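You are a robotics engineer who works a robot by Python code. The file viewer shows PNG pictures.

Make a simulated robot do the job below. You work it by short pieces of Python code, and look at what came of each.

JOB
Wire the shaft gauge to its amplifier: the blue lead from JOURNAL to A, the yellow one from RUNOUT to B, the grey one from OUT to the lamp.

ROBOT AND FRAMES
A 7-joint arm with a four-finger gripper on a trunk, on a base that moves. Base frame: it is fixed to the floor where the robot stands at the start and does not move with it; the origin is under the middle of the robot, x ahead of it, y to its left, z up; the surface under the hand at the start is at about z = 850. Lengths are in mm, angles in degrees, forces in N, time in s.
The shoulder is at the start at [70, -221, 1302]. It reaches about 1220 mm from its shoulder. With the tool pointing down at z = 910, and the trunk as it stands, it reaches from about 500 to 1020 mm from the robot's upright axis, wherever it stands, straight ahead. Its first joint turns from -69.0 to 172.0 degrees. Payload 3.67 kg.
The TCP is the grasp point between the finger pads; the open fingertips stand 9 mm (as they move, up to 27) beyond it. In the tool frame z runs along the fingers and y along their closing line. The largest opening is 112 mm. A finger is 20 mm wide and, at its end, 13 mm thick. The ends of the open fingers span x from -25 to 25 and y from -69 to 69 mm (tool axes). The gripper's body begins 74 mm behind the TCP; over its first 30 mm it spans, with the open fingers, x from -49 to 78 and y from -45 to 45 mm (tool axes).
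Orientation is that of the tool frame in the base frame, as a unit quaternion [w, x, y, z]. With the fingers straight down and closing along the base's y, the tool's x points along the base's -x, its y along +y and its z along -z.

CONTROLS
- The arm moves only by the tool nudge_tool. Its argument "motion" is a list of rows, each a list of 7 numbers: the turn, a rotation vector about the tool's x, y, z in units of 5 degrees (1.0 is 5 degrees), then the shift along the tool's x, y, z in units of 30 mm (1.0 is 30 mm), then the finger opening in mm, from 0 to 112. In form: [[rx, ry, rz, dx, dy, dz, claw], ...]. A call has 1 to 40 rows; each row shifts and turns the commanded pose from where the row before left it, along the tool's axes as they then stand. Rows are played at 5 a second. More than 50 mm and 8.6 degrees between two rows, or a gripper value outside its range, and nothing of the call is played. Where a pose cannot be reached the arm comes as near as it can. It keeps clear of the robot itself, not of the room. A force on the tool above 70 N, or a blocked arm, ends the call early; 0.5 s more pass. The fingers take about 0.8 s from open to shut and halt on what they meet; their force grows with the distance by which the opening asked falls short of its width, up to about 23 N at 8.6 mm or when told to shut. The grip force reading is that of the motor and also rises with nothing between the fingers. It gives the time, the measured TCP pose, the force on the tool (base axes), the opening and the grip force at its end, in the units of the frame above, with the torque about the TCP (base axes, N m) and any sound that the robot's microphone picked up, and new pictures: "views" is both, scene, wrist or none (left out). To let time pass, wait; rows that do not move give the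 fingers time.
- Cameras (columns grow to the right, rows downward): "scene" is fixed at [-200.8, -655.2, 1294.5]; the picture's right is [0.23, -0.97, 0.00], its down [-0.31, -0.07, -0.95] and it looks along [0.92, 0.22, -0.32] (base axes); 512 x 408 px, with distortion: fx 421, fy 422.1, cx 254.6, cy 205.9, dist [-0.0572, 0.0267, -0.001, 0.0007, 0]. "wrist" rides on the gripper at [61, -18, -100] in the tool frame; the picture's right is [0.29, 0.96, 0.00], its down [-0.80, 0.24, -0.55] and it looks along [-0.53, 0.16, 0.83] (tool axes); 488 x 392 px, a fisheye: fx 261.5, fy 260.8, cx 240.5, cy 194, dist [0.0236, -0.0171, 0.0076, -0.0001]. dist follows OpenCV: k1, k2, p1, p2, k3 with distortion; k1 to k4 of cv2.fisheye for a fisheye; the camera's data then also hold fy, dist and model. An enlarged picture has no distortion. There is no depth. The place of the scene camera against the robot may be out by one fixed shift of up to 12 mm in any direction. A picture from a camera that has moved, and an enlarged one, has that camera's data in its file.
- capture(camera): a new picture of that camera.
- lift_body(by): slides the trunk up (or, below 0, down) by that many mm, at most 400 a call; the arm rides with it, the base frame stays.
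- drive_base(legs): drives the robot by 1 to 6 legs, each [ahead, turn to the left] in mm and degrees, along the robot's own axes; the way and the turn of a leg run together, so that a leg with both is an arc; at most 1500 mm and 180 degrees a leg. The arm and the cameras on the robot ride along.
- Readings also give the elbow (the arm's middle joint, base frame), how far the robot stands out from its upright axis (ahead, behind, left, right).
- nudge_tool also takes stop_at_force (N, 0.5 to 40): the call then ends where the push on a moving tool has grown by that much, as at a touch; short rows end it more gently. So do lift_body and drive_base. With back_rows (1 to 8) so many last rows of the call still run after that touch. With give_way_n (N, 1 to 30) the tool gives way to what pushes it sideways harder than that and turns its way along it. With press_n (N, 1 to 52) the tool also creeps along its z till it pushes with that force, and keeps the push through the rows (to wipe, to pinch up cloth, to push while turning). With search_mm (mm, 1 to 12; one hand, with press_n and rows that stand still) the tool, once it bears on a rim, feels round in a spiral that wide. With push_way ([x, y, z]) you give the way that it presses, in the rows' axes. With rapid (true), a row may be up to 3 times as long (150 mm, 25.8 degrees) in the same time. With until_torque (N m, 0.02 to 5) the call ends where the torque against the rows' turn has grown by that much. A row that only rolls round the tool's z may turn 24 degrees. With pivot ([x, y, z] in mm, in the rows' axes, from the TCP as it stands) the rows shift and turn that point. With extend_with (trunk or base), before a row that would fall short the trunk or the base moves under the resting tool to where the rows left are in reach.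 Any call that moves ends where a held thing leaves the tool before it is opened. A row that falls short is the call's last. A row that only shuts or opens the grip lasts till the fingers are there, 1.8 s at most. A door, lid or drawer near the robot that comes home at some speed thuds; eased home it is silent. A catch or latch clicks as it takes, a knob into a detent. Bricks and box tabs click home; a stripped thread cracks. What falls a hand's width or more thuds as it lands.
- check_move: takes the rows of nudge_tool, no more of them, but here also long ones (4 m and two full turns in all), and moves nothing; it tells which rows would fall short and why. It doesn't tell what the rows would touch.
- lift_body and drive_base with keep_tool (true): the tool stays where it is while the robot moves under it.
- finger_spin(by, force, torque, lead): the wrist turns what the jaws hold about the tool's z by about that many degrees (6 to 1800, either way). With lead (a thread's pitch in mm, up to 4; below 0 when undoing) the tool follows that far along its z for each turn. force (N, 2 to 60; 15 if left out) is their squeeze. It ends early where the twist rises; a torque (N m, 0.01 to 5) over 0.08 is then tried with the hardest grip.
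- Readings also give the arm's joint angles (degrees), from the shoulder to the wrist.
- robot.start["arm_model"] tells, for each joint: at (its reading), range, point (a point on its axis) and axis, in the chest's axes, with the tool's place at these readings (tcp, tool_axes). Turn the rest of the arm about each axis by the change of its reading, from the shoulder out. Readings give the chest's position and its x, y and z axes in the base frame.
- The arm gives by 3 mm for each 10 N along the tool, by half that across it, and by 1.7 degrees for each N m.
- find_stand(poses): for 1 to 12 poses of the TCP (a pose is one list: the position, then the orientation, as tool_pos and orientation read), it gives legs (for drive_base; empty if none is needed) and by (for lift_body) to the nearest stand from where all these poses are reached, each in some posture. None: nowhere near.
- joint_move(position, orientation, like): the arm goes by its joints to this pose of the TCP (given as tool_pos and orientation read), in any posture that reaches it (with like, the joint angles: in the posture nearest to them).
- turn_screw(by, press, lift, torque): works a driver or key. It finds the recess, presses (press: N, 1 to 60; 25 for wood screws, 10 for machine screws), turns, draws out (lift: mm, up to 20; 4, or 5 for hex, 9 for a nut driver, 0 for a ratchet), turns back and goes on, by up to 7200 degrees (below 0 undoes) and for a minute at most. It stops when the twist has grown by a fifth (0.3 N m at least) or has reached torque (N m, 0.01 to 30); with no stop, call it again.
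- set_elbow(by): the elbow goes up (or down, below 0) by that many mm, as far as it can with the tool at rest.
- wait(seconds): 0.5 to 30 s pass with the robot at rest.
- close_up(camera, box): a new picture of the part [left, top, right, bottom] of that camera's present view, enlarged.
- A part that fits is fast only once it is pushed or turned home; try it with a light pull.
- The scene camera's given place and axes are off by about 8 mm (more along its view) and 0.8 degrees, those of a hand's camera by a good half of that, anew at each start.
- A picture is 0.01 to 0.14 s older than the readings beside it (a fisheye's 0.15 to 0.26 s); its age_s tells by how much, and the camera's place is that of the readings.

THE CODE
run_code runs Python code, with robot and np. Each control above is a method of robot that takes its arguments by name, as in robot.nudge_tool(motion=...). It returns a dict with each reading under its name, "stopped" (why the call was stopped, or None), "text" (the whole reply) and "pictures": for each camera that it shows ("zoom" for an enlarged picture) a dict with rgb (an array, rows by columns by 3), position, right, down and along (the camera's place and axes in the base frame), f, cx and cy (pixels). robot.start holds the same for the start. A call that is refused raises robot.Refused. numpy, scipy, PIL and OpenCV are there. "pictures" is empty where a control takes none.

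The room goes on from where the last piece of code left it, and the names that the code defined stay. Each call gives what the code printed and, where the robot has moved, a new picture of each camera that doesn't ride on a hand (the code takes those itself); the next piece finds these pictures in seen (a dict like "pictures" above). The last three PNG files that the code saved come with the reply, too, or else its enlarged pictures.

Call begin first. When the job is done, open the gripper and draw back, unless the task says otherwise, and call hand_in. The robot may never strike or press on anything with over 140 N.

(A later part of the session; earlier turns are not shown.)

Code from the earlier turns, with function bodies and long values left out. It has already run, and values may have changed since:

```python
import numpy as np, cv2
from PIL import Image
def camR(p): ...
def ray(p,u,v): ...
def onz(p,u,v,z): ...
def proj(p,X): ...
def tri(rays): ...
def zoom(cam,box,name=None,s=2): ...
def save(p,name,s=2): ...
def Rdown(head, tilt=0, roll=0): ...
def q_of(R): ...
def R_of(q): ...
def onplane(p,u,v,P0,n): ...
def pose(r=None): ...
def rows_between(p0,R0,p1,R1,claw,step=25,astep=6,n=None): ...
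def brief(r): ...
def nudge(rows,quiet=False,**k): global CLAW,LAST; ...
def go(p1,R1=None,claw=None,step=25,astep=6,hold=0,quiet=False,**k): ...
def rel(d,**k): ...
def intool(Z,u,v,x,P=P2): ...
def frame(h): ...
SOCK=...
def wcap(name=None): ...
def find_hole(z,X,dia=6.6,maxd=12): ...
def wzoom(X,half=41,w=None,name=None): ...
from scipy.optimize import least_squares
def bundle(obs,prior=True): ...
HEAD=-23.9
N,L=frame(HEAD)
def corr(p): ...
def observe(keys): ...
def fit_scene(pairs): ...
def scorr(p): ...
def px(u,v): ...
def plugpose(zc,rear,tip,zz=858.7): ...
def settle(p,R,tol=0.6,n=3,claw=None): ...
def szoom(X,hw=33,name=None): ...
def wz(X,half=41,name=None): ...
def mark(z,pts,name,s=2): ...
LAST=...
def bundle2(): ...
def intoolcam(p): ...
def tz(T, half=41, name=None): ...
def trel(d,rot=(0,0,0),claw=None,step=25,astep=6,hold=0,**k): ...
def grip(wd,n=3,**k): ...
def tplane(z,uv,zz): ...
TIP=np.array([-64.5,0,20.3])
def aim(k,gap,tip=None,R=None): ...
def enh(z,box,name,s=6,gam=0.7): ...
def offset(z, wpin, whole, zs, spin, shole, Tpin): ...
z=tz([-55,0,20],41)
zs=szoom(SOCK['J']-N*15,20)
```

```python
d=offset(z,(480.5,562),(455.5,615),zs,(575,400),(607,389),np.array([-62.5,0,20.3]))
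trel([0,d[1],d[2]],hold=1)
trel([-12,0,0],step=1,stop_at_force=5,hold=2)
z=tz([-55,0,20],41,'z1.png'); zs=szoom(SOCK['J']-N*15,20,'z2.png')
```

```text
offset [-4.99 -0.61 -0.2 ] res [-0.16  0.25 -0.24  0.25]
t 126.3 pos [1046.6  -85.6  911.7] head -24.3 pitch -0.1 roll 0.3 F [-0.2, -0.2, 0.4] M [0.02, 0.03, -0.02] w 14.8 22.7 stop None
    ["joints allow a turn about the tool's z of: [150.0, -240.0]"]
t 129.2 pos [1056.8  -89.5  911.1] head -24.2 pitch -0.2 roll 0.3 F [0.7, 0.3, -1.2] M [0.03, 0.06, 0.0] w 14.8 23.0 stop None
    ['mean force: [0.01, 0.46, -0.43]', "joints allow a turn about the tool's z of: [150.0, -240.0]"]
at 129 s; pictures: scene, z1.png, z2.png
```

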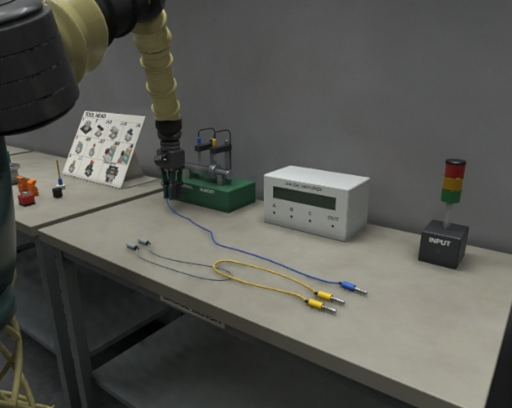

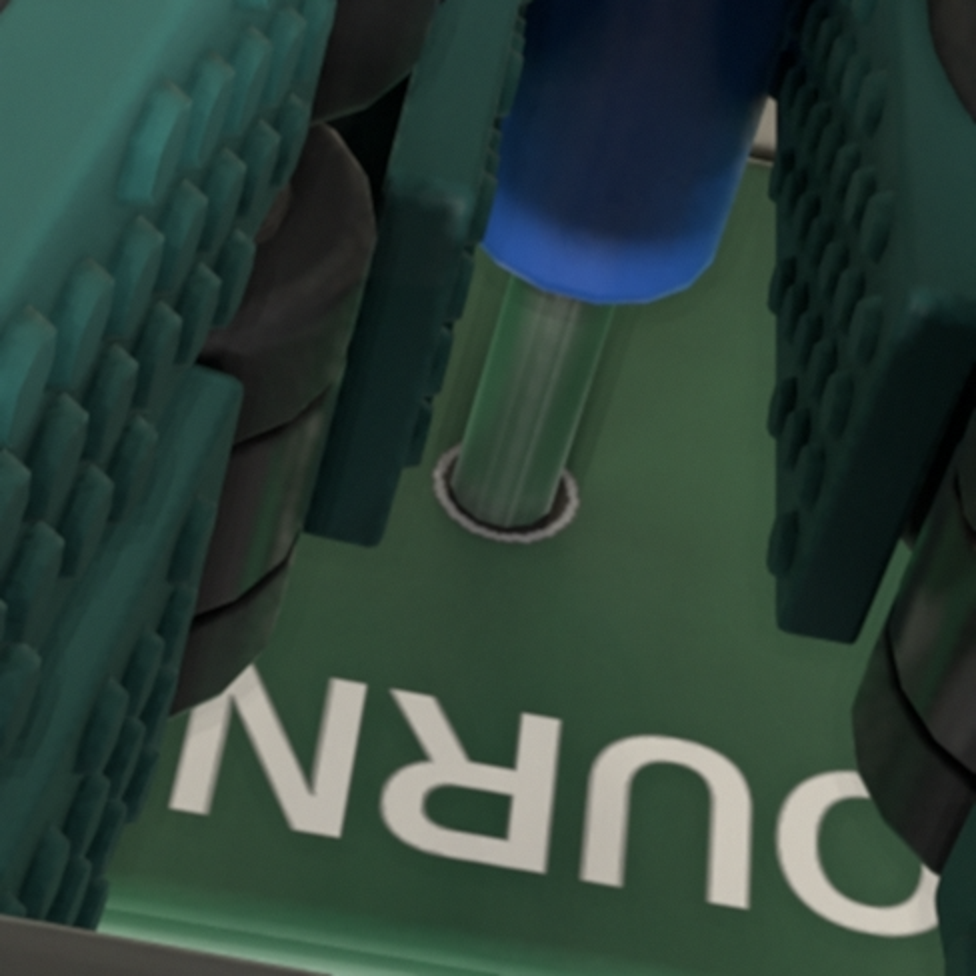

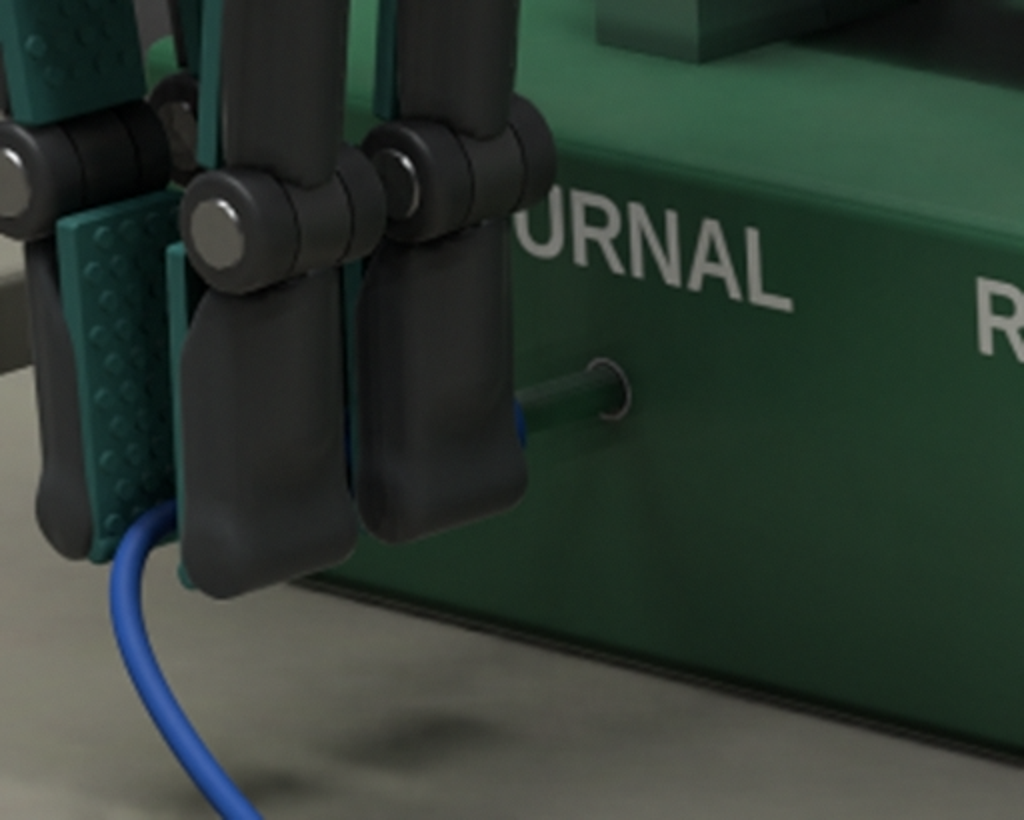

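```python
def tf(r=None):
    r=r or LAST; p,R=pose(r); F=np.array(r.get('mean force',r['ft_force'])); print('   tool F',R.T@F,'tool M',R.T@np.array(r['moment']))
trel([-10,0,0],step=1,stop_at_force=8,hold=3); tf()
if not LAST['stopped']:
    trel([-14,0,0],step=1,stop_at_force=10,hold=3); tf()
z=tz([-45,0,20],41,'z1.png'); zs=szoom(SOCK['J']-N*15,20,'z2.png')
```

```text
t 132.0 pos [1065.1  -93.7  910.5] head -24.1 pitch -0.0 roll 0.2 F [-2.0, 2.9, -0.5] M [0.08, 0.03, 0.17] w 14.8 22.5 stop None
    ['mean force: [-1.62, 2.82, -0.21]', "joints allow a turn about the tool's z of: [150.0, -240.0]"]
   tool F [2.63 1.91 0.22] tool M [-0.06  0.06 -0.17]
t 134.1 pos [1068.2  -95.3  911.4] head -24.0 pitch -0.4 roll 0.3 F [-1.2, 4.7, -0.4] M [0.04, 0.01, 0.21] w 14.8 22.8 stop stopped in row 8: the force on the tool changed by as much as was asked; the commanded pose now lies on the row's line, as far along as the tool got
    ["joints allow a turn about the tool's z of: [150.0, -240.0]", "stopped in row 8: the force on the tool changed by as much as was asked; the commanded pose now lies on the row's line, as far along as the tool got"]
   tool F [3.01 3.8  0.44] tool M [-0.03  0.03 -0.21]
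at 134 s; pictures: scene, z1.png, z2.png
```

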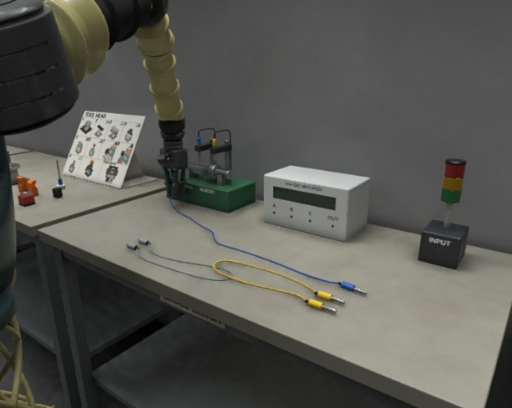

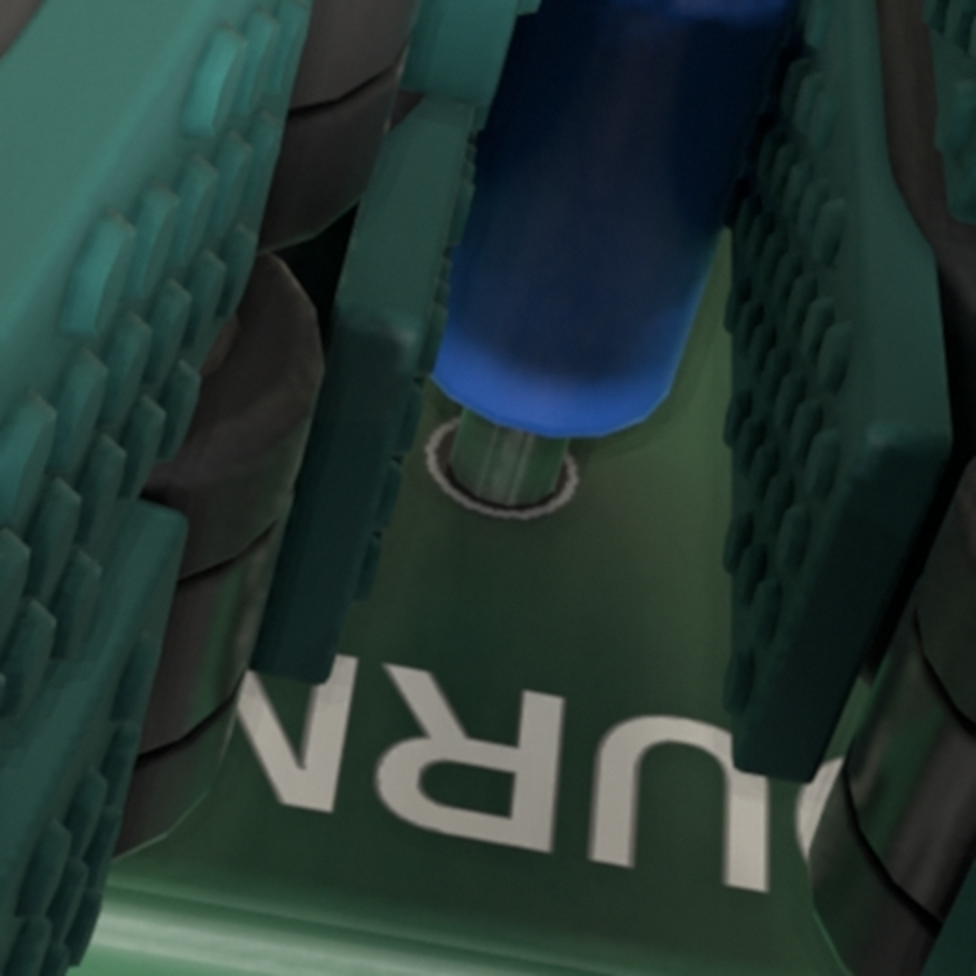

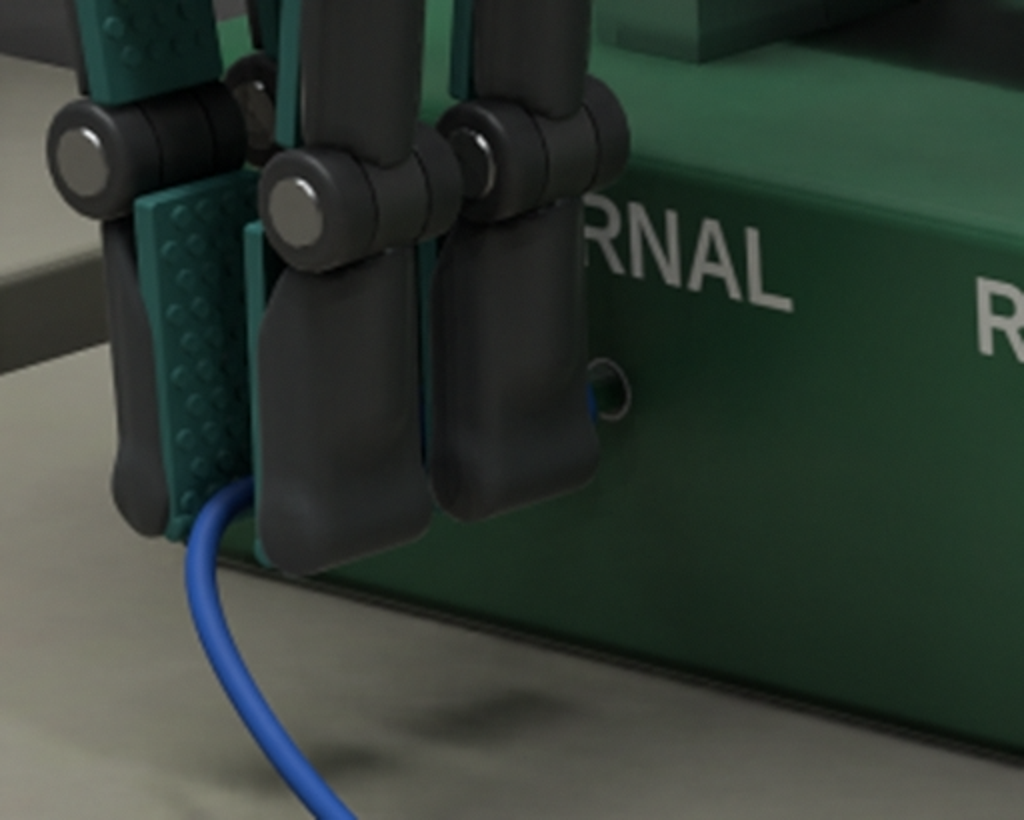

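```python
trel([0,0.4,0],rot=(0,0,-0.5),hold=4); tf()
trel([-13,0,0],step=0.7,stop_at_force=18,hold=3); tf()
z=tz([-45,0,20],41,'z1.png'); zs=szoom(SOCK['J']-N*15,20,'z2.png')
```

```text
t 135.2 pos [1068.2  -95.3  911.4] head -23.8 pitch -0.4 roll -0.2 F [-1.3, 1.0, -2.4] M [0.05, 0.09, 0.02] w 14.8 22.8 stop None
    ['mean force: [-0.72, 1.23, -1.64]', "joints allow a turn about the tool's z of: [150.0, -240.0]"]
   tool F [1.14 0.84 1.65] tool M [-0.01  0.1  -0.02]
t 139.8 pos [1076.4  -99.7  911.2] head -23.9 pitch -0.6 roll -0.0 F [-9.2, 2.3, -1.1] M [0.1, 0.23, -0.05] w 14.8 22.6 stop None
    ['mean force: [-9.78, 2.74, -1.39]', "joints allow a turn about the tool's z of: [150.0, -230.0]", 'heard: snap']
   tool F [10.04 -1.46  1.49] tool M [0.   0.25 0.05]
at 140 s; pictures: scene, z1.png, z2.png
```

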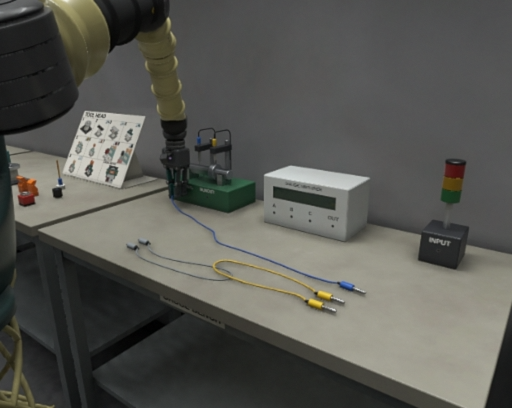

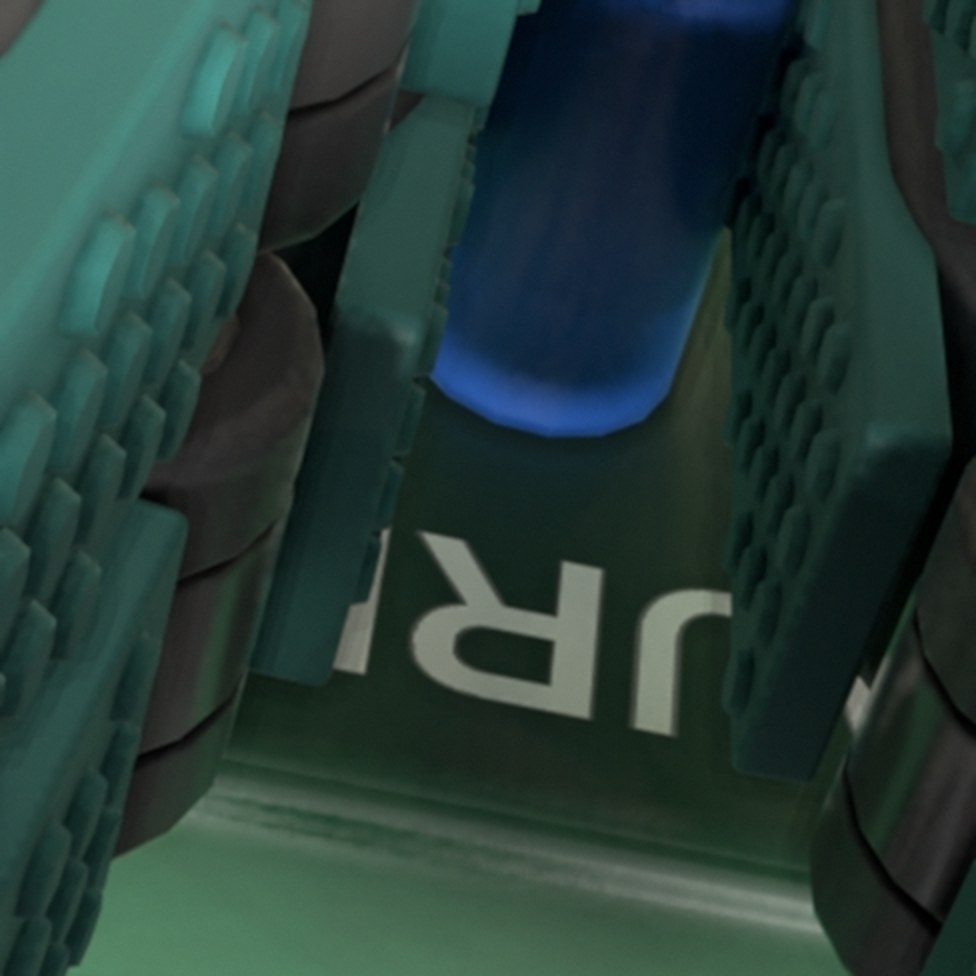

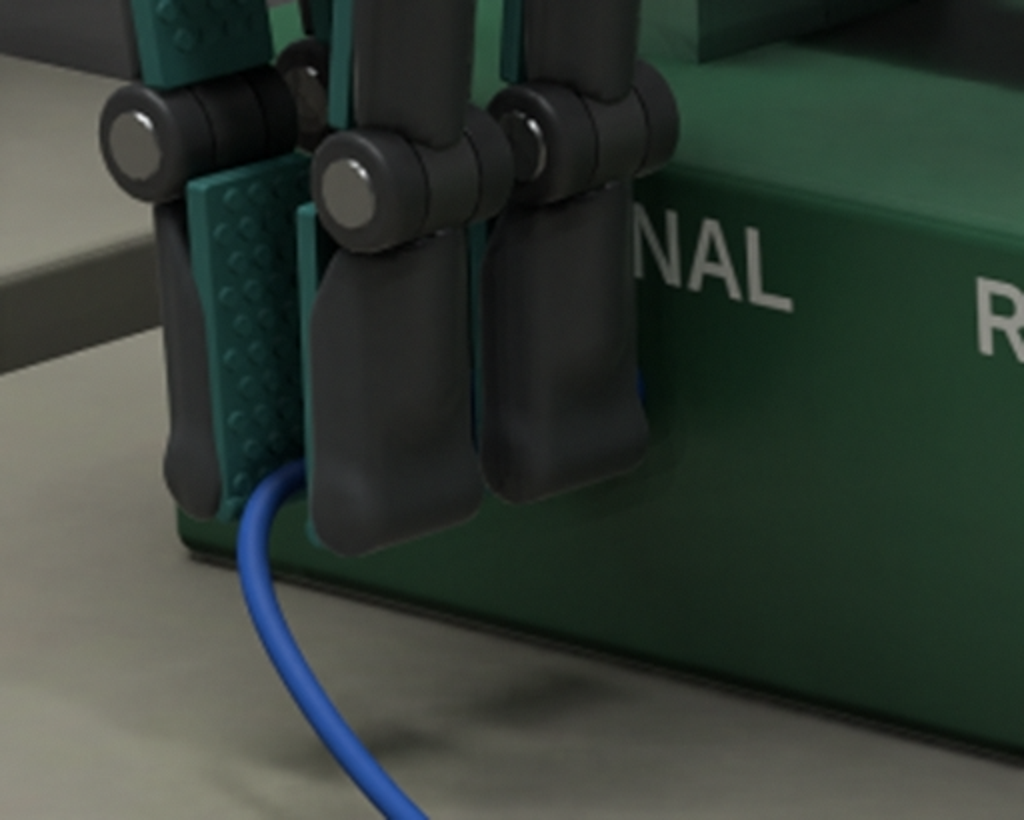

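```python
trel([-1.2,0,0],step=0.4,hold=3); tf()
trel([3,0,0],step=0.5,hold=3); tf()
for i in range(5):
    trel([0.5,0,0],hold=3,quiet=True); tf(); print(LAST['tool_pos'],[l for l in LAST['text'].split('\n') if 'heard' in l])
    if (pose()[1].T@np.array(LAST['mean force']))[0]<-2.5: break
z=tz([-45,0,20],41,'z1.png')
```

```text
t 141.1 pos [1076.8  -99.7  911.2] head -23.9 pitch -0.6 roll -0.1 F [-11.9, 1.3, -1.2] M [0.0, 0.23, -0.07] w 14.8 23.1 stop None
    ['mean force: [-12.5, 1.84, -1.05]', "joints allow a turn about the tool's z of: [150.0, -230.0]"]
   tool F [12.16 -3.38  1.18] tool M [0.09 0.21 0.07]
t 143.2 pos [1076.7  -99.9  911.1] head -24.0 pitch -0.5 roll 0.0 F [-3.2, 0.2, -2.1] M [0.05, 0.18, -0.02] w 14.8 22.9 stop None
    ['mean force: [-5.07, 1.76, -2.23]', "joints allow a turn about the tool's z of: [150.0, -230.0]"]
   tool F [ 5.33 -0.46  2.27] tool M [0.03 0.18 0.02]
   tool F [2.75 0.48 2.71] tool M [-0.01  0.18 -0.04]
[1076.7, -100.0, 911.0] []
   tool F [2.25 0.21 1.16] tool M [ 0.02  0.05 -0.03]
[1076.6, -99.9, 910.8] []
   tool F [ 1.84  0.8  -0.03] tool M [-0.02  0.04 -0.  ]
[1076.6, -99.9, 910.8] []
   tool F [ 1.94  0.87 -0.13] tool M [-0.01  0.01 -0.03]
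[1076.6, -99.9, 910.8] []
   tool F [-2.78  0.72  0.25] tool M [-0.01 -0.03 -0.03]
[1077.4, -99.5, 910.9] []
at 148 s; pictures: scene, z1.png
```

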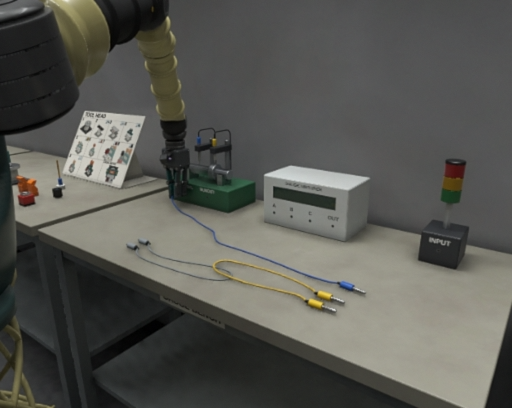

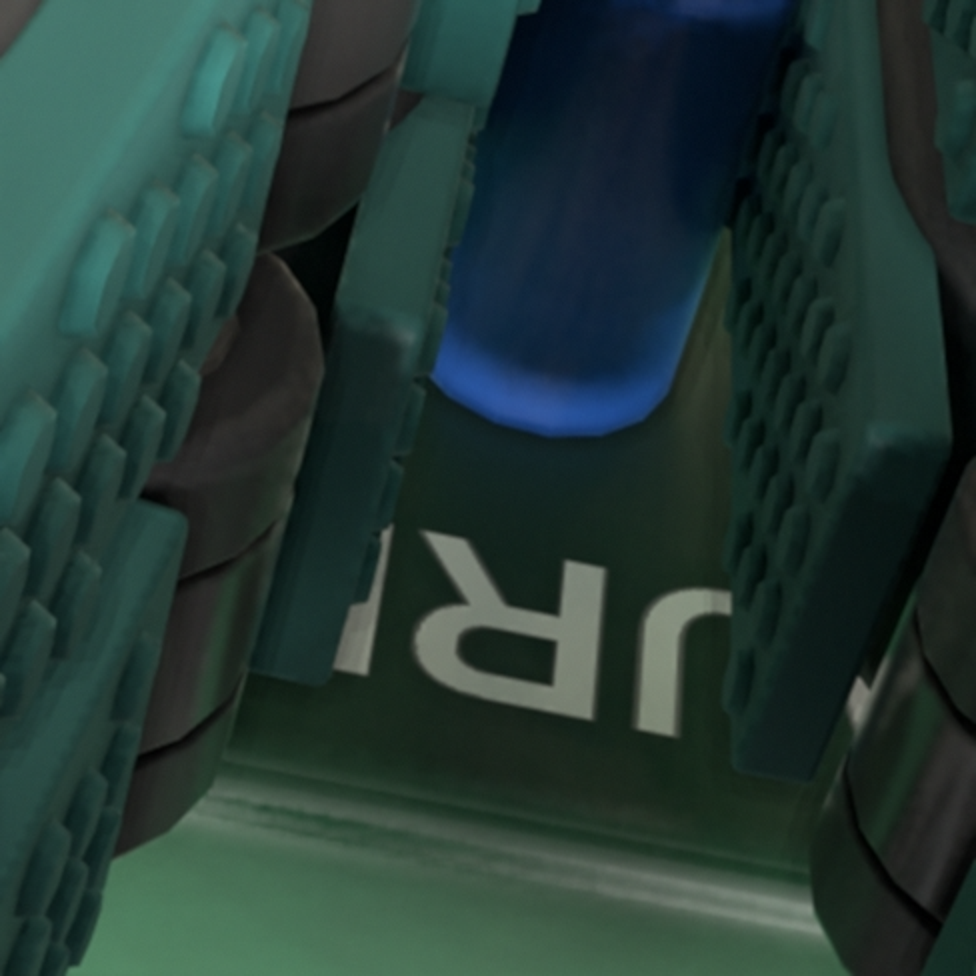

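```python
trel([-0.6,0,0],hold=2); grip(22,2,quiet=True); grip(32,2)
trel([3,0,-25],step=4,stop_at_force=4); trel([50,0,-70],step=15)
zs=szoom(SOCK['J']-N*15,25,'z2.png')
zs=scorr(zoom('scene',[320,262,386,315],'z1.png'))
```

```text
t 148.4 pos [1077.5  -99.5  911.1] head -23.8 pitch -0.1 roll 0.1 F [-0.5, 0.5, -1.6] M [0.0, 0.01, 0.05] w 14.8 23.1 stop None
    ['mean force: [-0.03, 0.73, -0.97]', "joints allow a turn about the tool's z of: [150.0, -230.0]"]
t 150.0 pos [1077.5  -99.   910.5] head -23.9 pitch -0.2 roll 0.1 F [-0.4, 0.2, 0.4] M [-0.01, 0.0, 0.0] w 31.4 0.0 stop None
    ['mean force: [-0.34, 0.12, 0.32]', "joints allow a turn about the tool's z of: [150.0, -230.0]"]
t 151.8 pos [1074.4  -97.3  935.8] head -23.9 pitch -0.1 roll 0.1 F [-0.5, 0.0, 0.6] M [0.04, -0.03, -0.01] w 31.4 0.1 stop None
    ["joints allow a turn about the tool's z of: [150.0, -240.0]"]
t 153.5 pos [1028.1  -77.4 1006.4] head -23.9 pitch -0.0 roll 0.1 F [0.3, 0.0, 0.1] M [0.02, 0.0, 0.02] w 31.4 0.1 stop None
    ["joints allow a turn about the tool's z of: [90.0, -240.0]"]
at 153 s; pictures: scene, z2.png, z1.png
```

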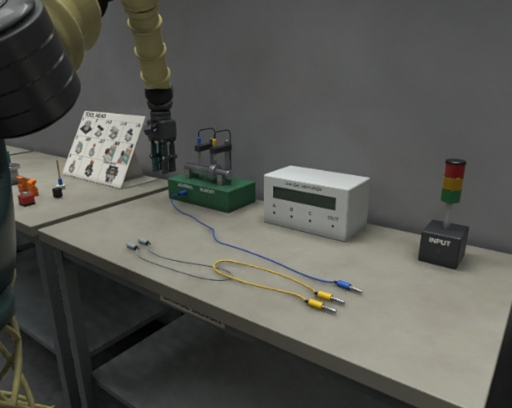

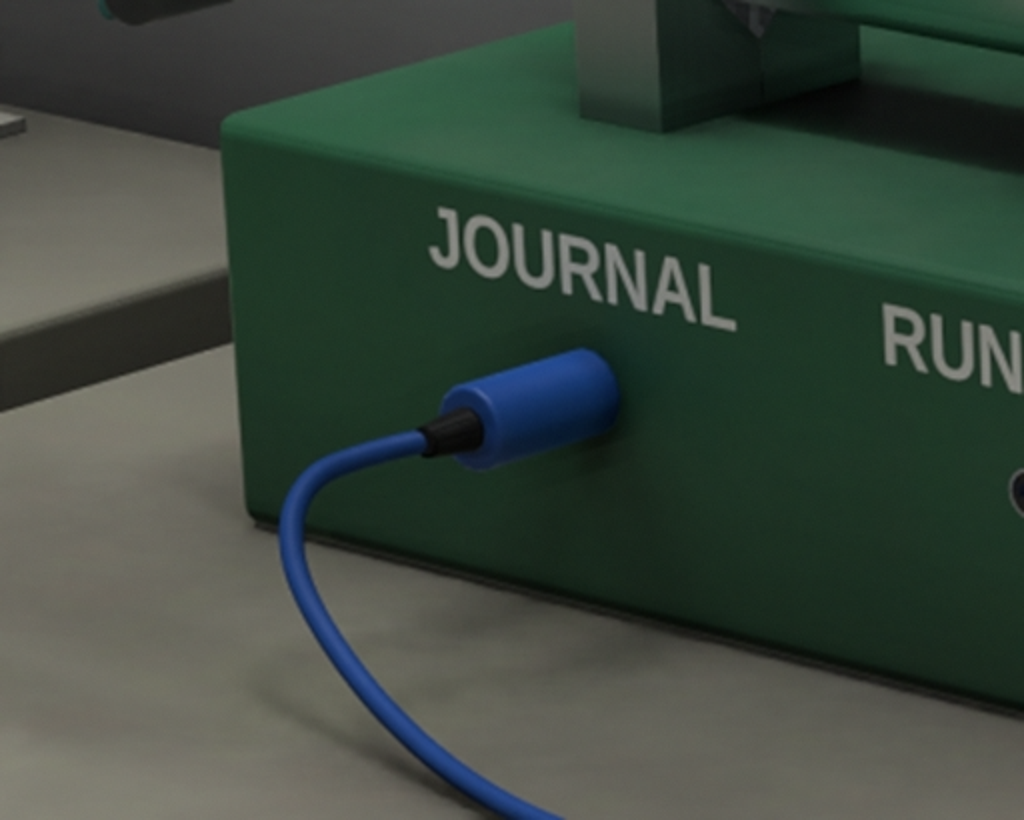

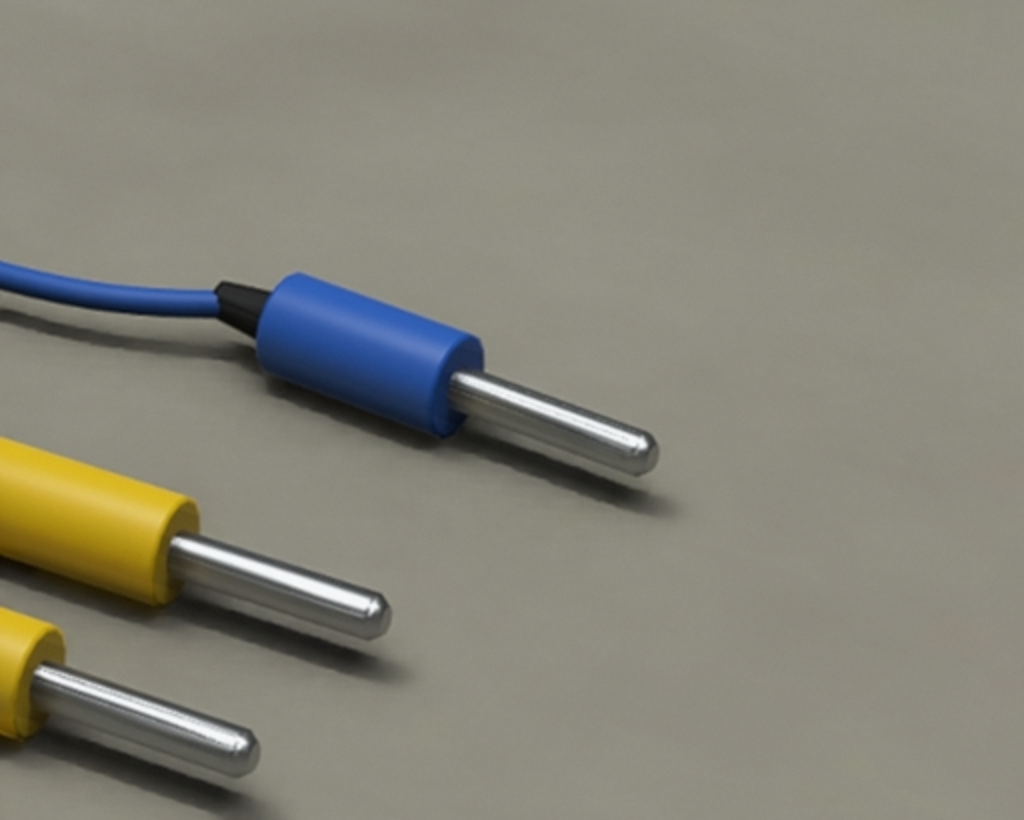

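```python
a,h=plugpose(zs,(275,322),(648,452),857.8)
dirv=frame(h)[0]; g=a-dirv*8; g[2]=915
go([800,-330,1030],Rdown(-60),step=30,quiet=True)
go(g+[0,0,60],Rdown(h,4.5),step=30,quiet=True)
go(g,Rdown(h,4.5),claw=32,step=15,hold=3)
def wtool(z):
    # tool-frame picture -> base frame through the TCP reading
    p,R=pose(); q=dict(z); q['position']=p+R@z['position']
    for k in ('right','down','along'): q[k]=R@z[k]
    return q
z=tz([-20,0,55],75,'z1.png')
```

```text
rear [ 631.72 -646.89  857.8 ] tip [ 605.77 -697.44  857.8 ] len 56.81902329631072 head -117.17442727344034
t 161.3 pos [ 634.5 -641.   916.4] head -117.5 pitch 4.8 roll -0.3 F [-0.2, -0.3, 0.4] M [-0.02, -0.03, -0.04] w 31.4 0.0 stop None
    ['mean force: [-0.18, 0.09, -0.1]', "joints allow a turn about the tool's z of: [160.0, -320.0]"]
at 161 s; pictures: scene, z1.png
```

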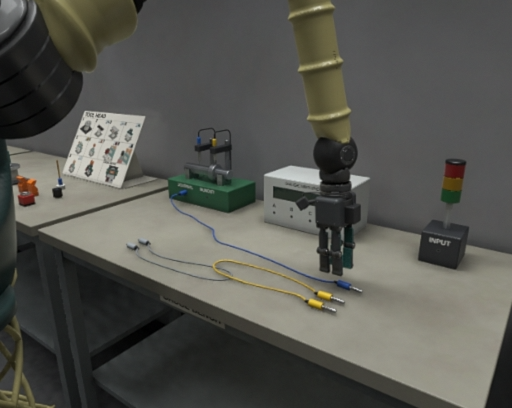

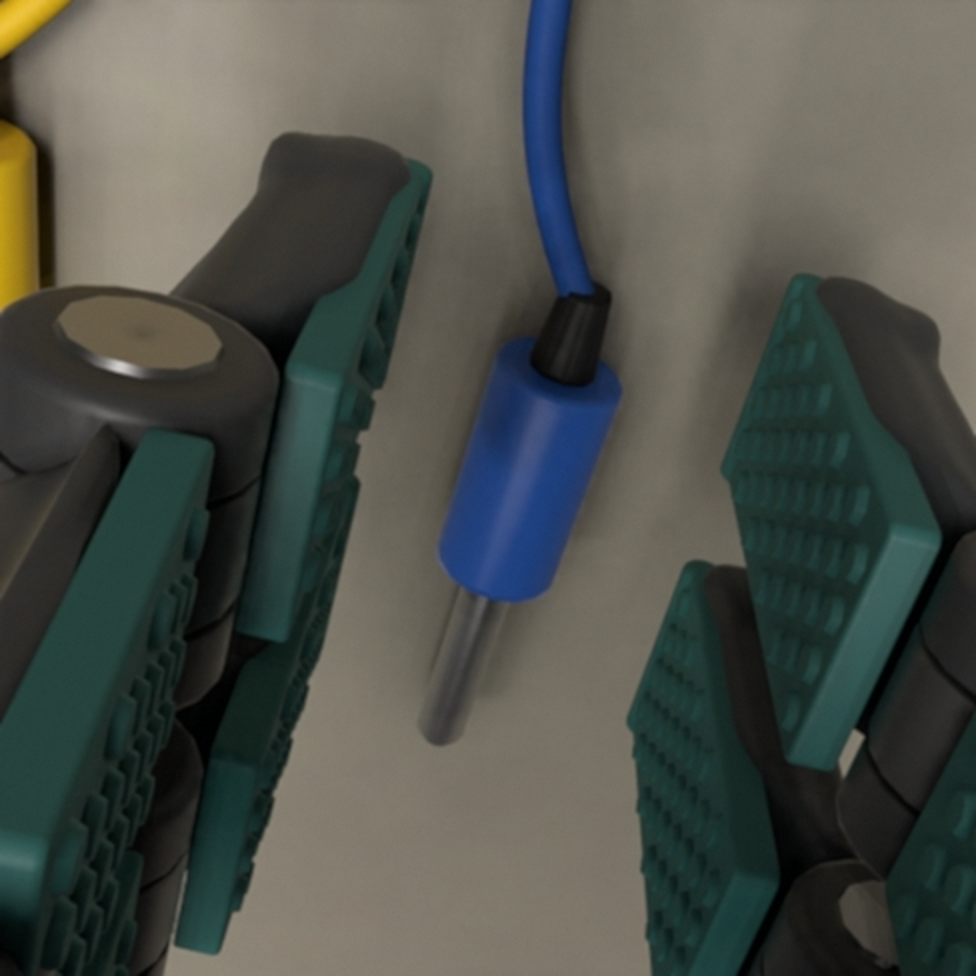

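```python
def align(z,rear,tip,tilt,xrear=-7,r=7.4,zstop=888):
    a,h=plugpose(wtool(z),rear,tip,850.4+r)
    R1=Rdown(h,tilt); zt=26.5+0.5+(25-xrear)*np.sin(np.radians(tilt))-r
    g=a-R1@np.array([xrear,0,zt]); print('grasp TCP',g); g[2]=zstop
    go(g,R1,step=8,hold=3)
align(z,(560,372),(441,728),4.5)
z=tz([-20,0,30],70,'z1.png')
```

```text
rear [ 632.47 -648.92  857.8 ] tip [ 606.09 -697.15  857.8 ] len 54.973298111363135 head -118.67607657992677
grasp TCP [ 636.65 -641.27  879.29]
t 162.8 pos [ 637.5 -641.3  885.7] head -118.5 pitch 4.6 roll 0.2 F [-0.3, -0.4, 0.7] M [-0.01, -0.01, 0.04] w 31.4 0.1 stop None
    ['mean force: [0.08, -0.22, -0.46]', "joints allow a turn about the tool's z of: [160.0, -320.0]"]
at 163 s; pictures: scene, z1.png
```

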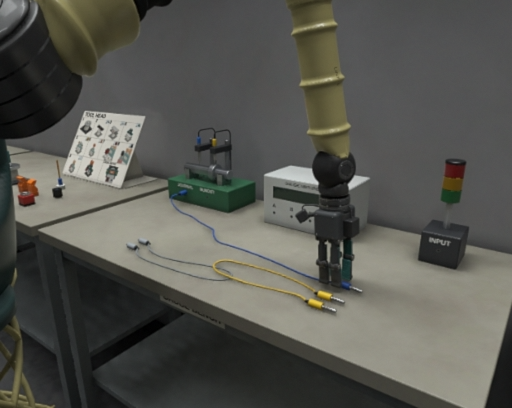

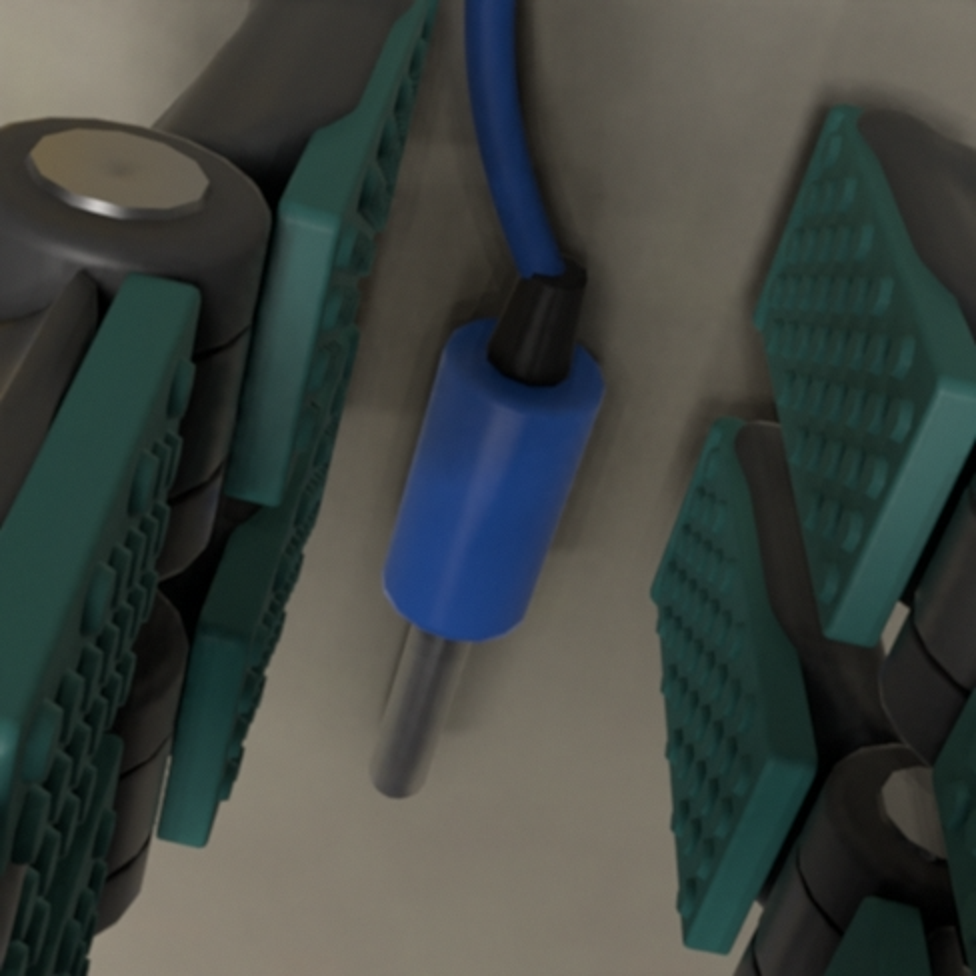

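```python
p,R=pose()
for uv in [(524,362),(398,778)]: print(R.T@(onz(wtool(z),*px(*uv),857.8)-p))
def pick(dy=0,up=0.4,wd=20):
    if dy: trel([0,dy,0],quiet=True)
    r=rel([0,0,-14],step=1,stop_at_force=2.5)
    assert r['stopped']
    trel([0,0,-up],quiet=True); grip(wd,2,quiet=True); grip(0,4)
pick(-0.8)
z=tz([-25,0,20],50,'z2.png')
trel([2,0,-12],step=4,quiet=True); trel([35,0,-40],step=10,hold=3)
z=tz([-25,0,20],50,'z1.png'); p,R=pose(); zs=szoom(p+R@np.array([-20,0,15]),33,'z3.png')
```

```text
[-5.02 -1.7  28.39]
[-59.56  -1.54  32.82]
t 165.8 pos [ 636.  -640.7  879.1] head -118.5 pitch 4.6 roll 0.2 F [-0.3, -0.1, 2.1] M [0.0, 0.06, 0.02] w 31.4 0.1 stop stopped in row 10: the force on the tool changed by as much as was asked; the commanded pose now lies on the row's line, as far along as the tool got
    ["joints allow a turn about the tool's z of: [160.0, -320.0]", "stopped in row 10: the force on the tool changed by as much as was asked; the commanded pose now lies on the row's line, as far along as the tool got"]
t 168.1 pos [ 636.4 -640.   879.8] head -118.5 pitch 4.6 roll 0.2 F [-0.5, -0.1, 0.4] M [0.0, 0.04, 0.0] w 15.1 22.8 stop None
    ['mean force: [0.02, 0.13, -0.19]', "joints allow a turn about the tool's z of: [160.0, -320.0]"]
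t 171.0 pos [ 653.6 -611.1  920.7] head -118.5 pitch 4.6 roll 0.2 F [0.2, 0.2, 0.0] M [0.0, 0.01, 0.0] w 0.3 18.7 stop stopped in row 7: the held thing left the tool; the commanded pose is now the measured one
    ["joints allow a turn about the tool's z of: [150.0, -320.0]", 'stopped in row 7: the held thing left the tool; the commanded pose is now the measured one']
at 171 s; pictures: scene, z2.png, z1.png, z3.png
```

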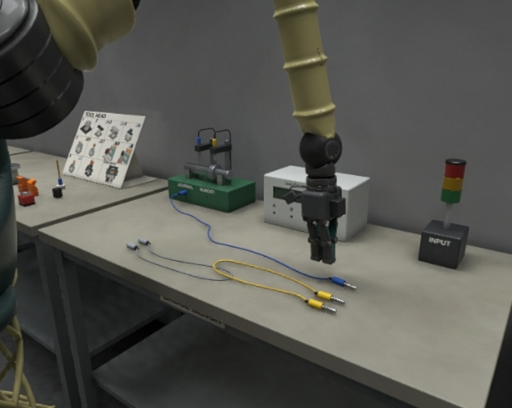

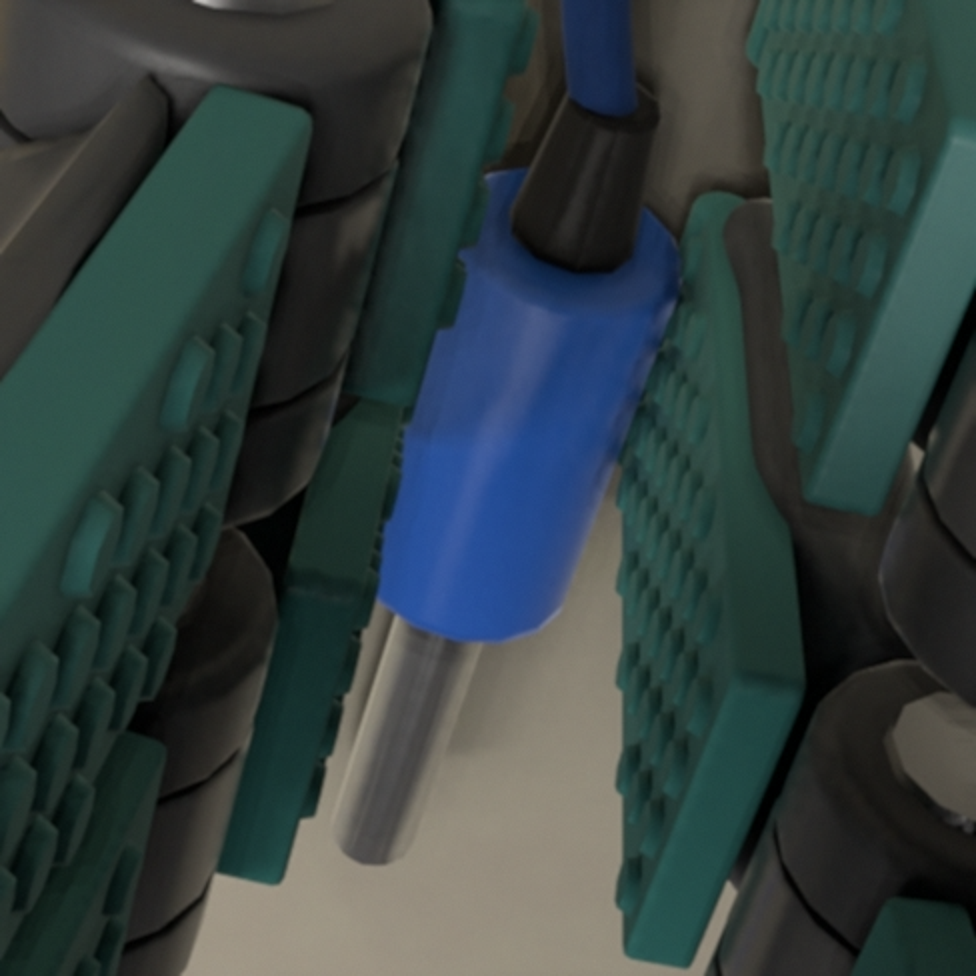

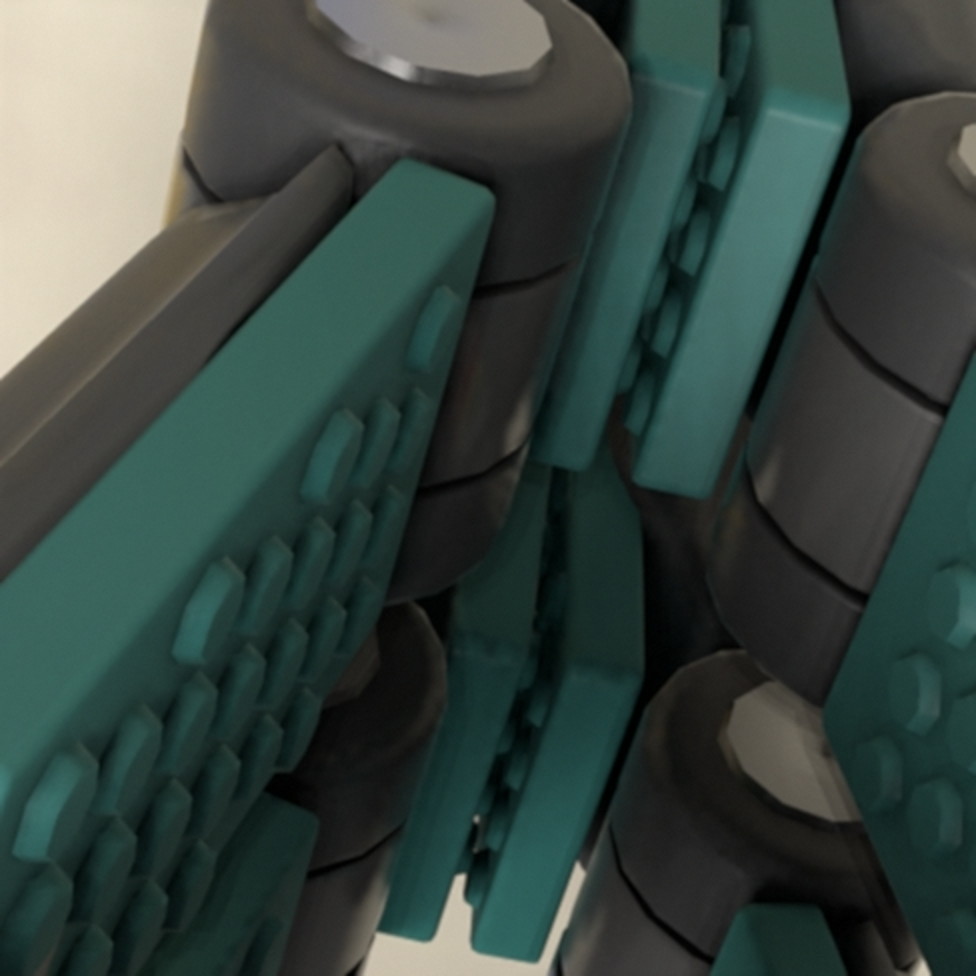

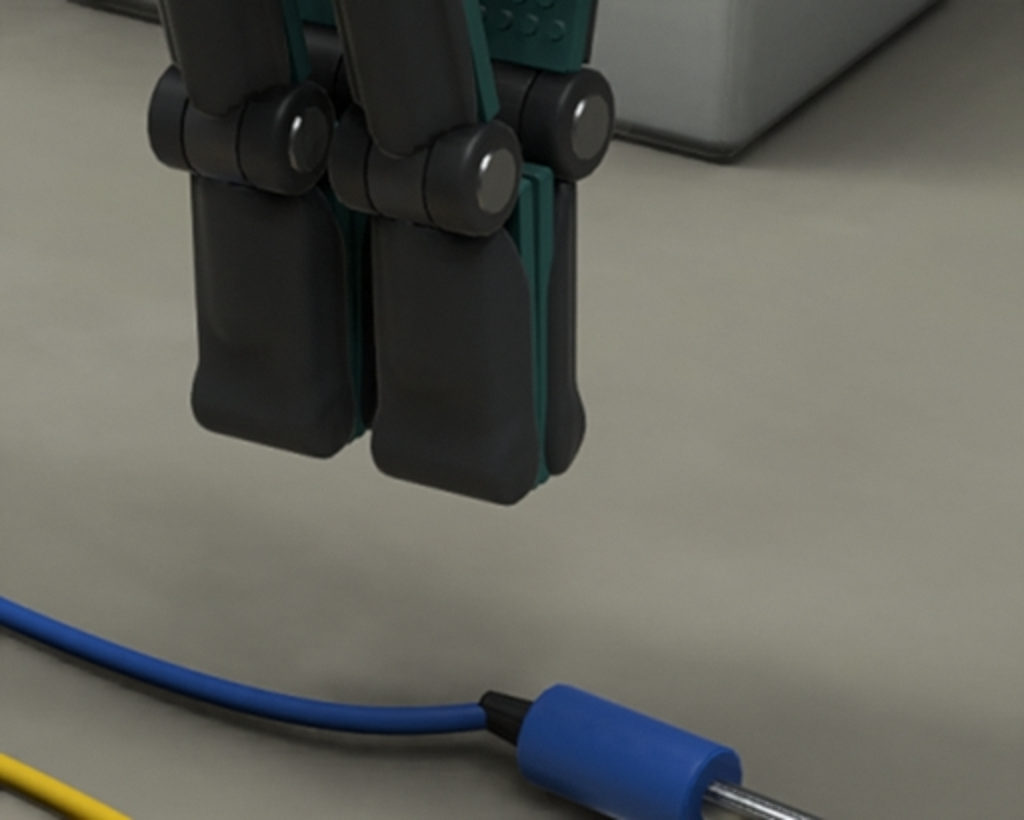

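```python
grip(32,3,quiet=True)
zs=scorr(zoom('scene',[315,262,381,315],'z2.png'))
go([645,-630,918],Rdown(-120),claw=32,step=15,hold=3)
z=tz([-20,0,55],75,'z1.png')
```

```text
t 173.5 pos [ 645.  -628.9  916.3] head -120.0 pitch 0.2 roll 0.3 F [-0.5, 0.3, 0.7] M [-0.03, 0.02, -0.01] w 32.1 0.0 stop None
    ['mean force: [-0.27, -0.33, -0.01]', "joints allow a turn about the tool's z of: [150.0, -320.0]"]
at 173 s; pictures: scene, z2.png, z1.png
```

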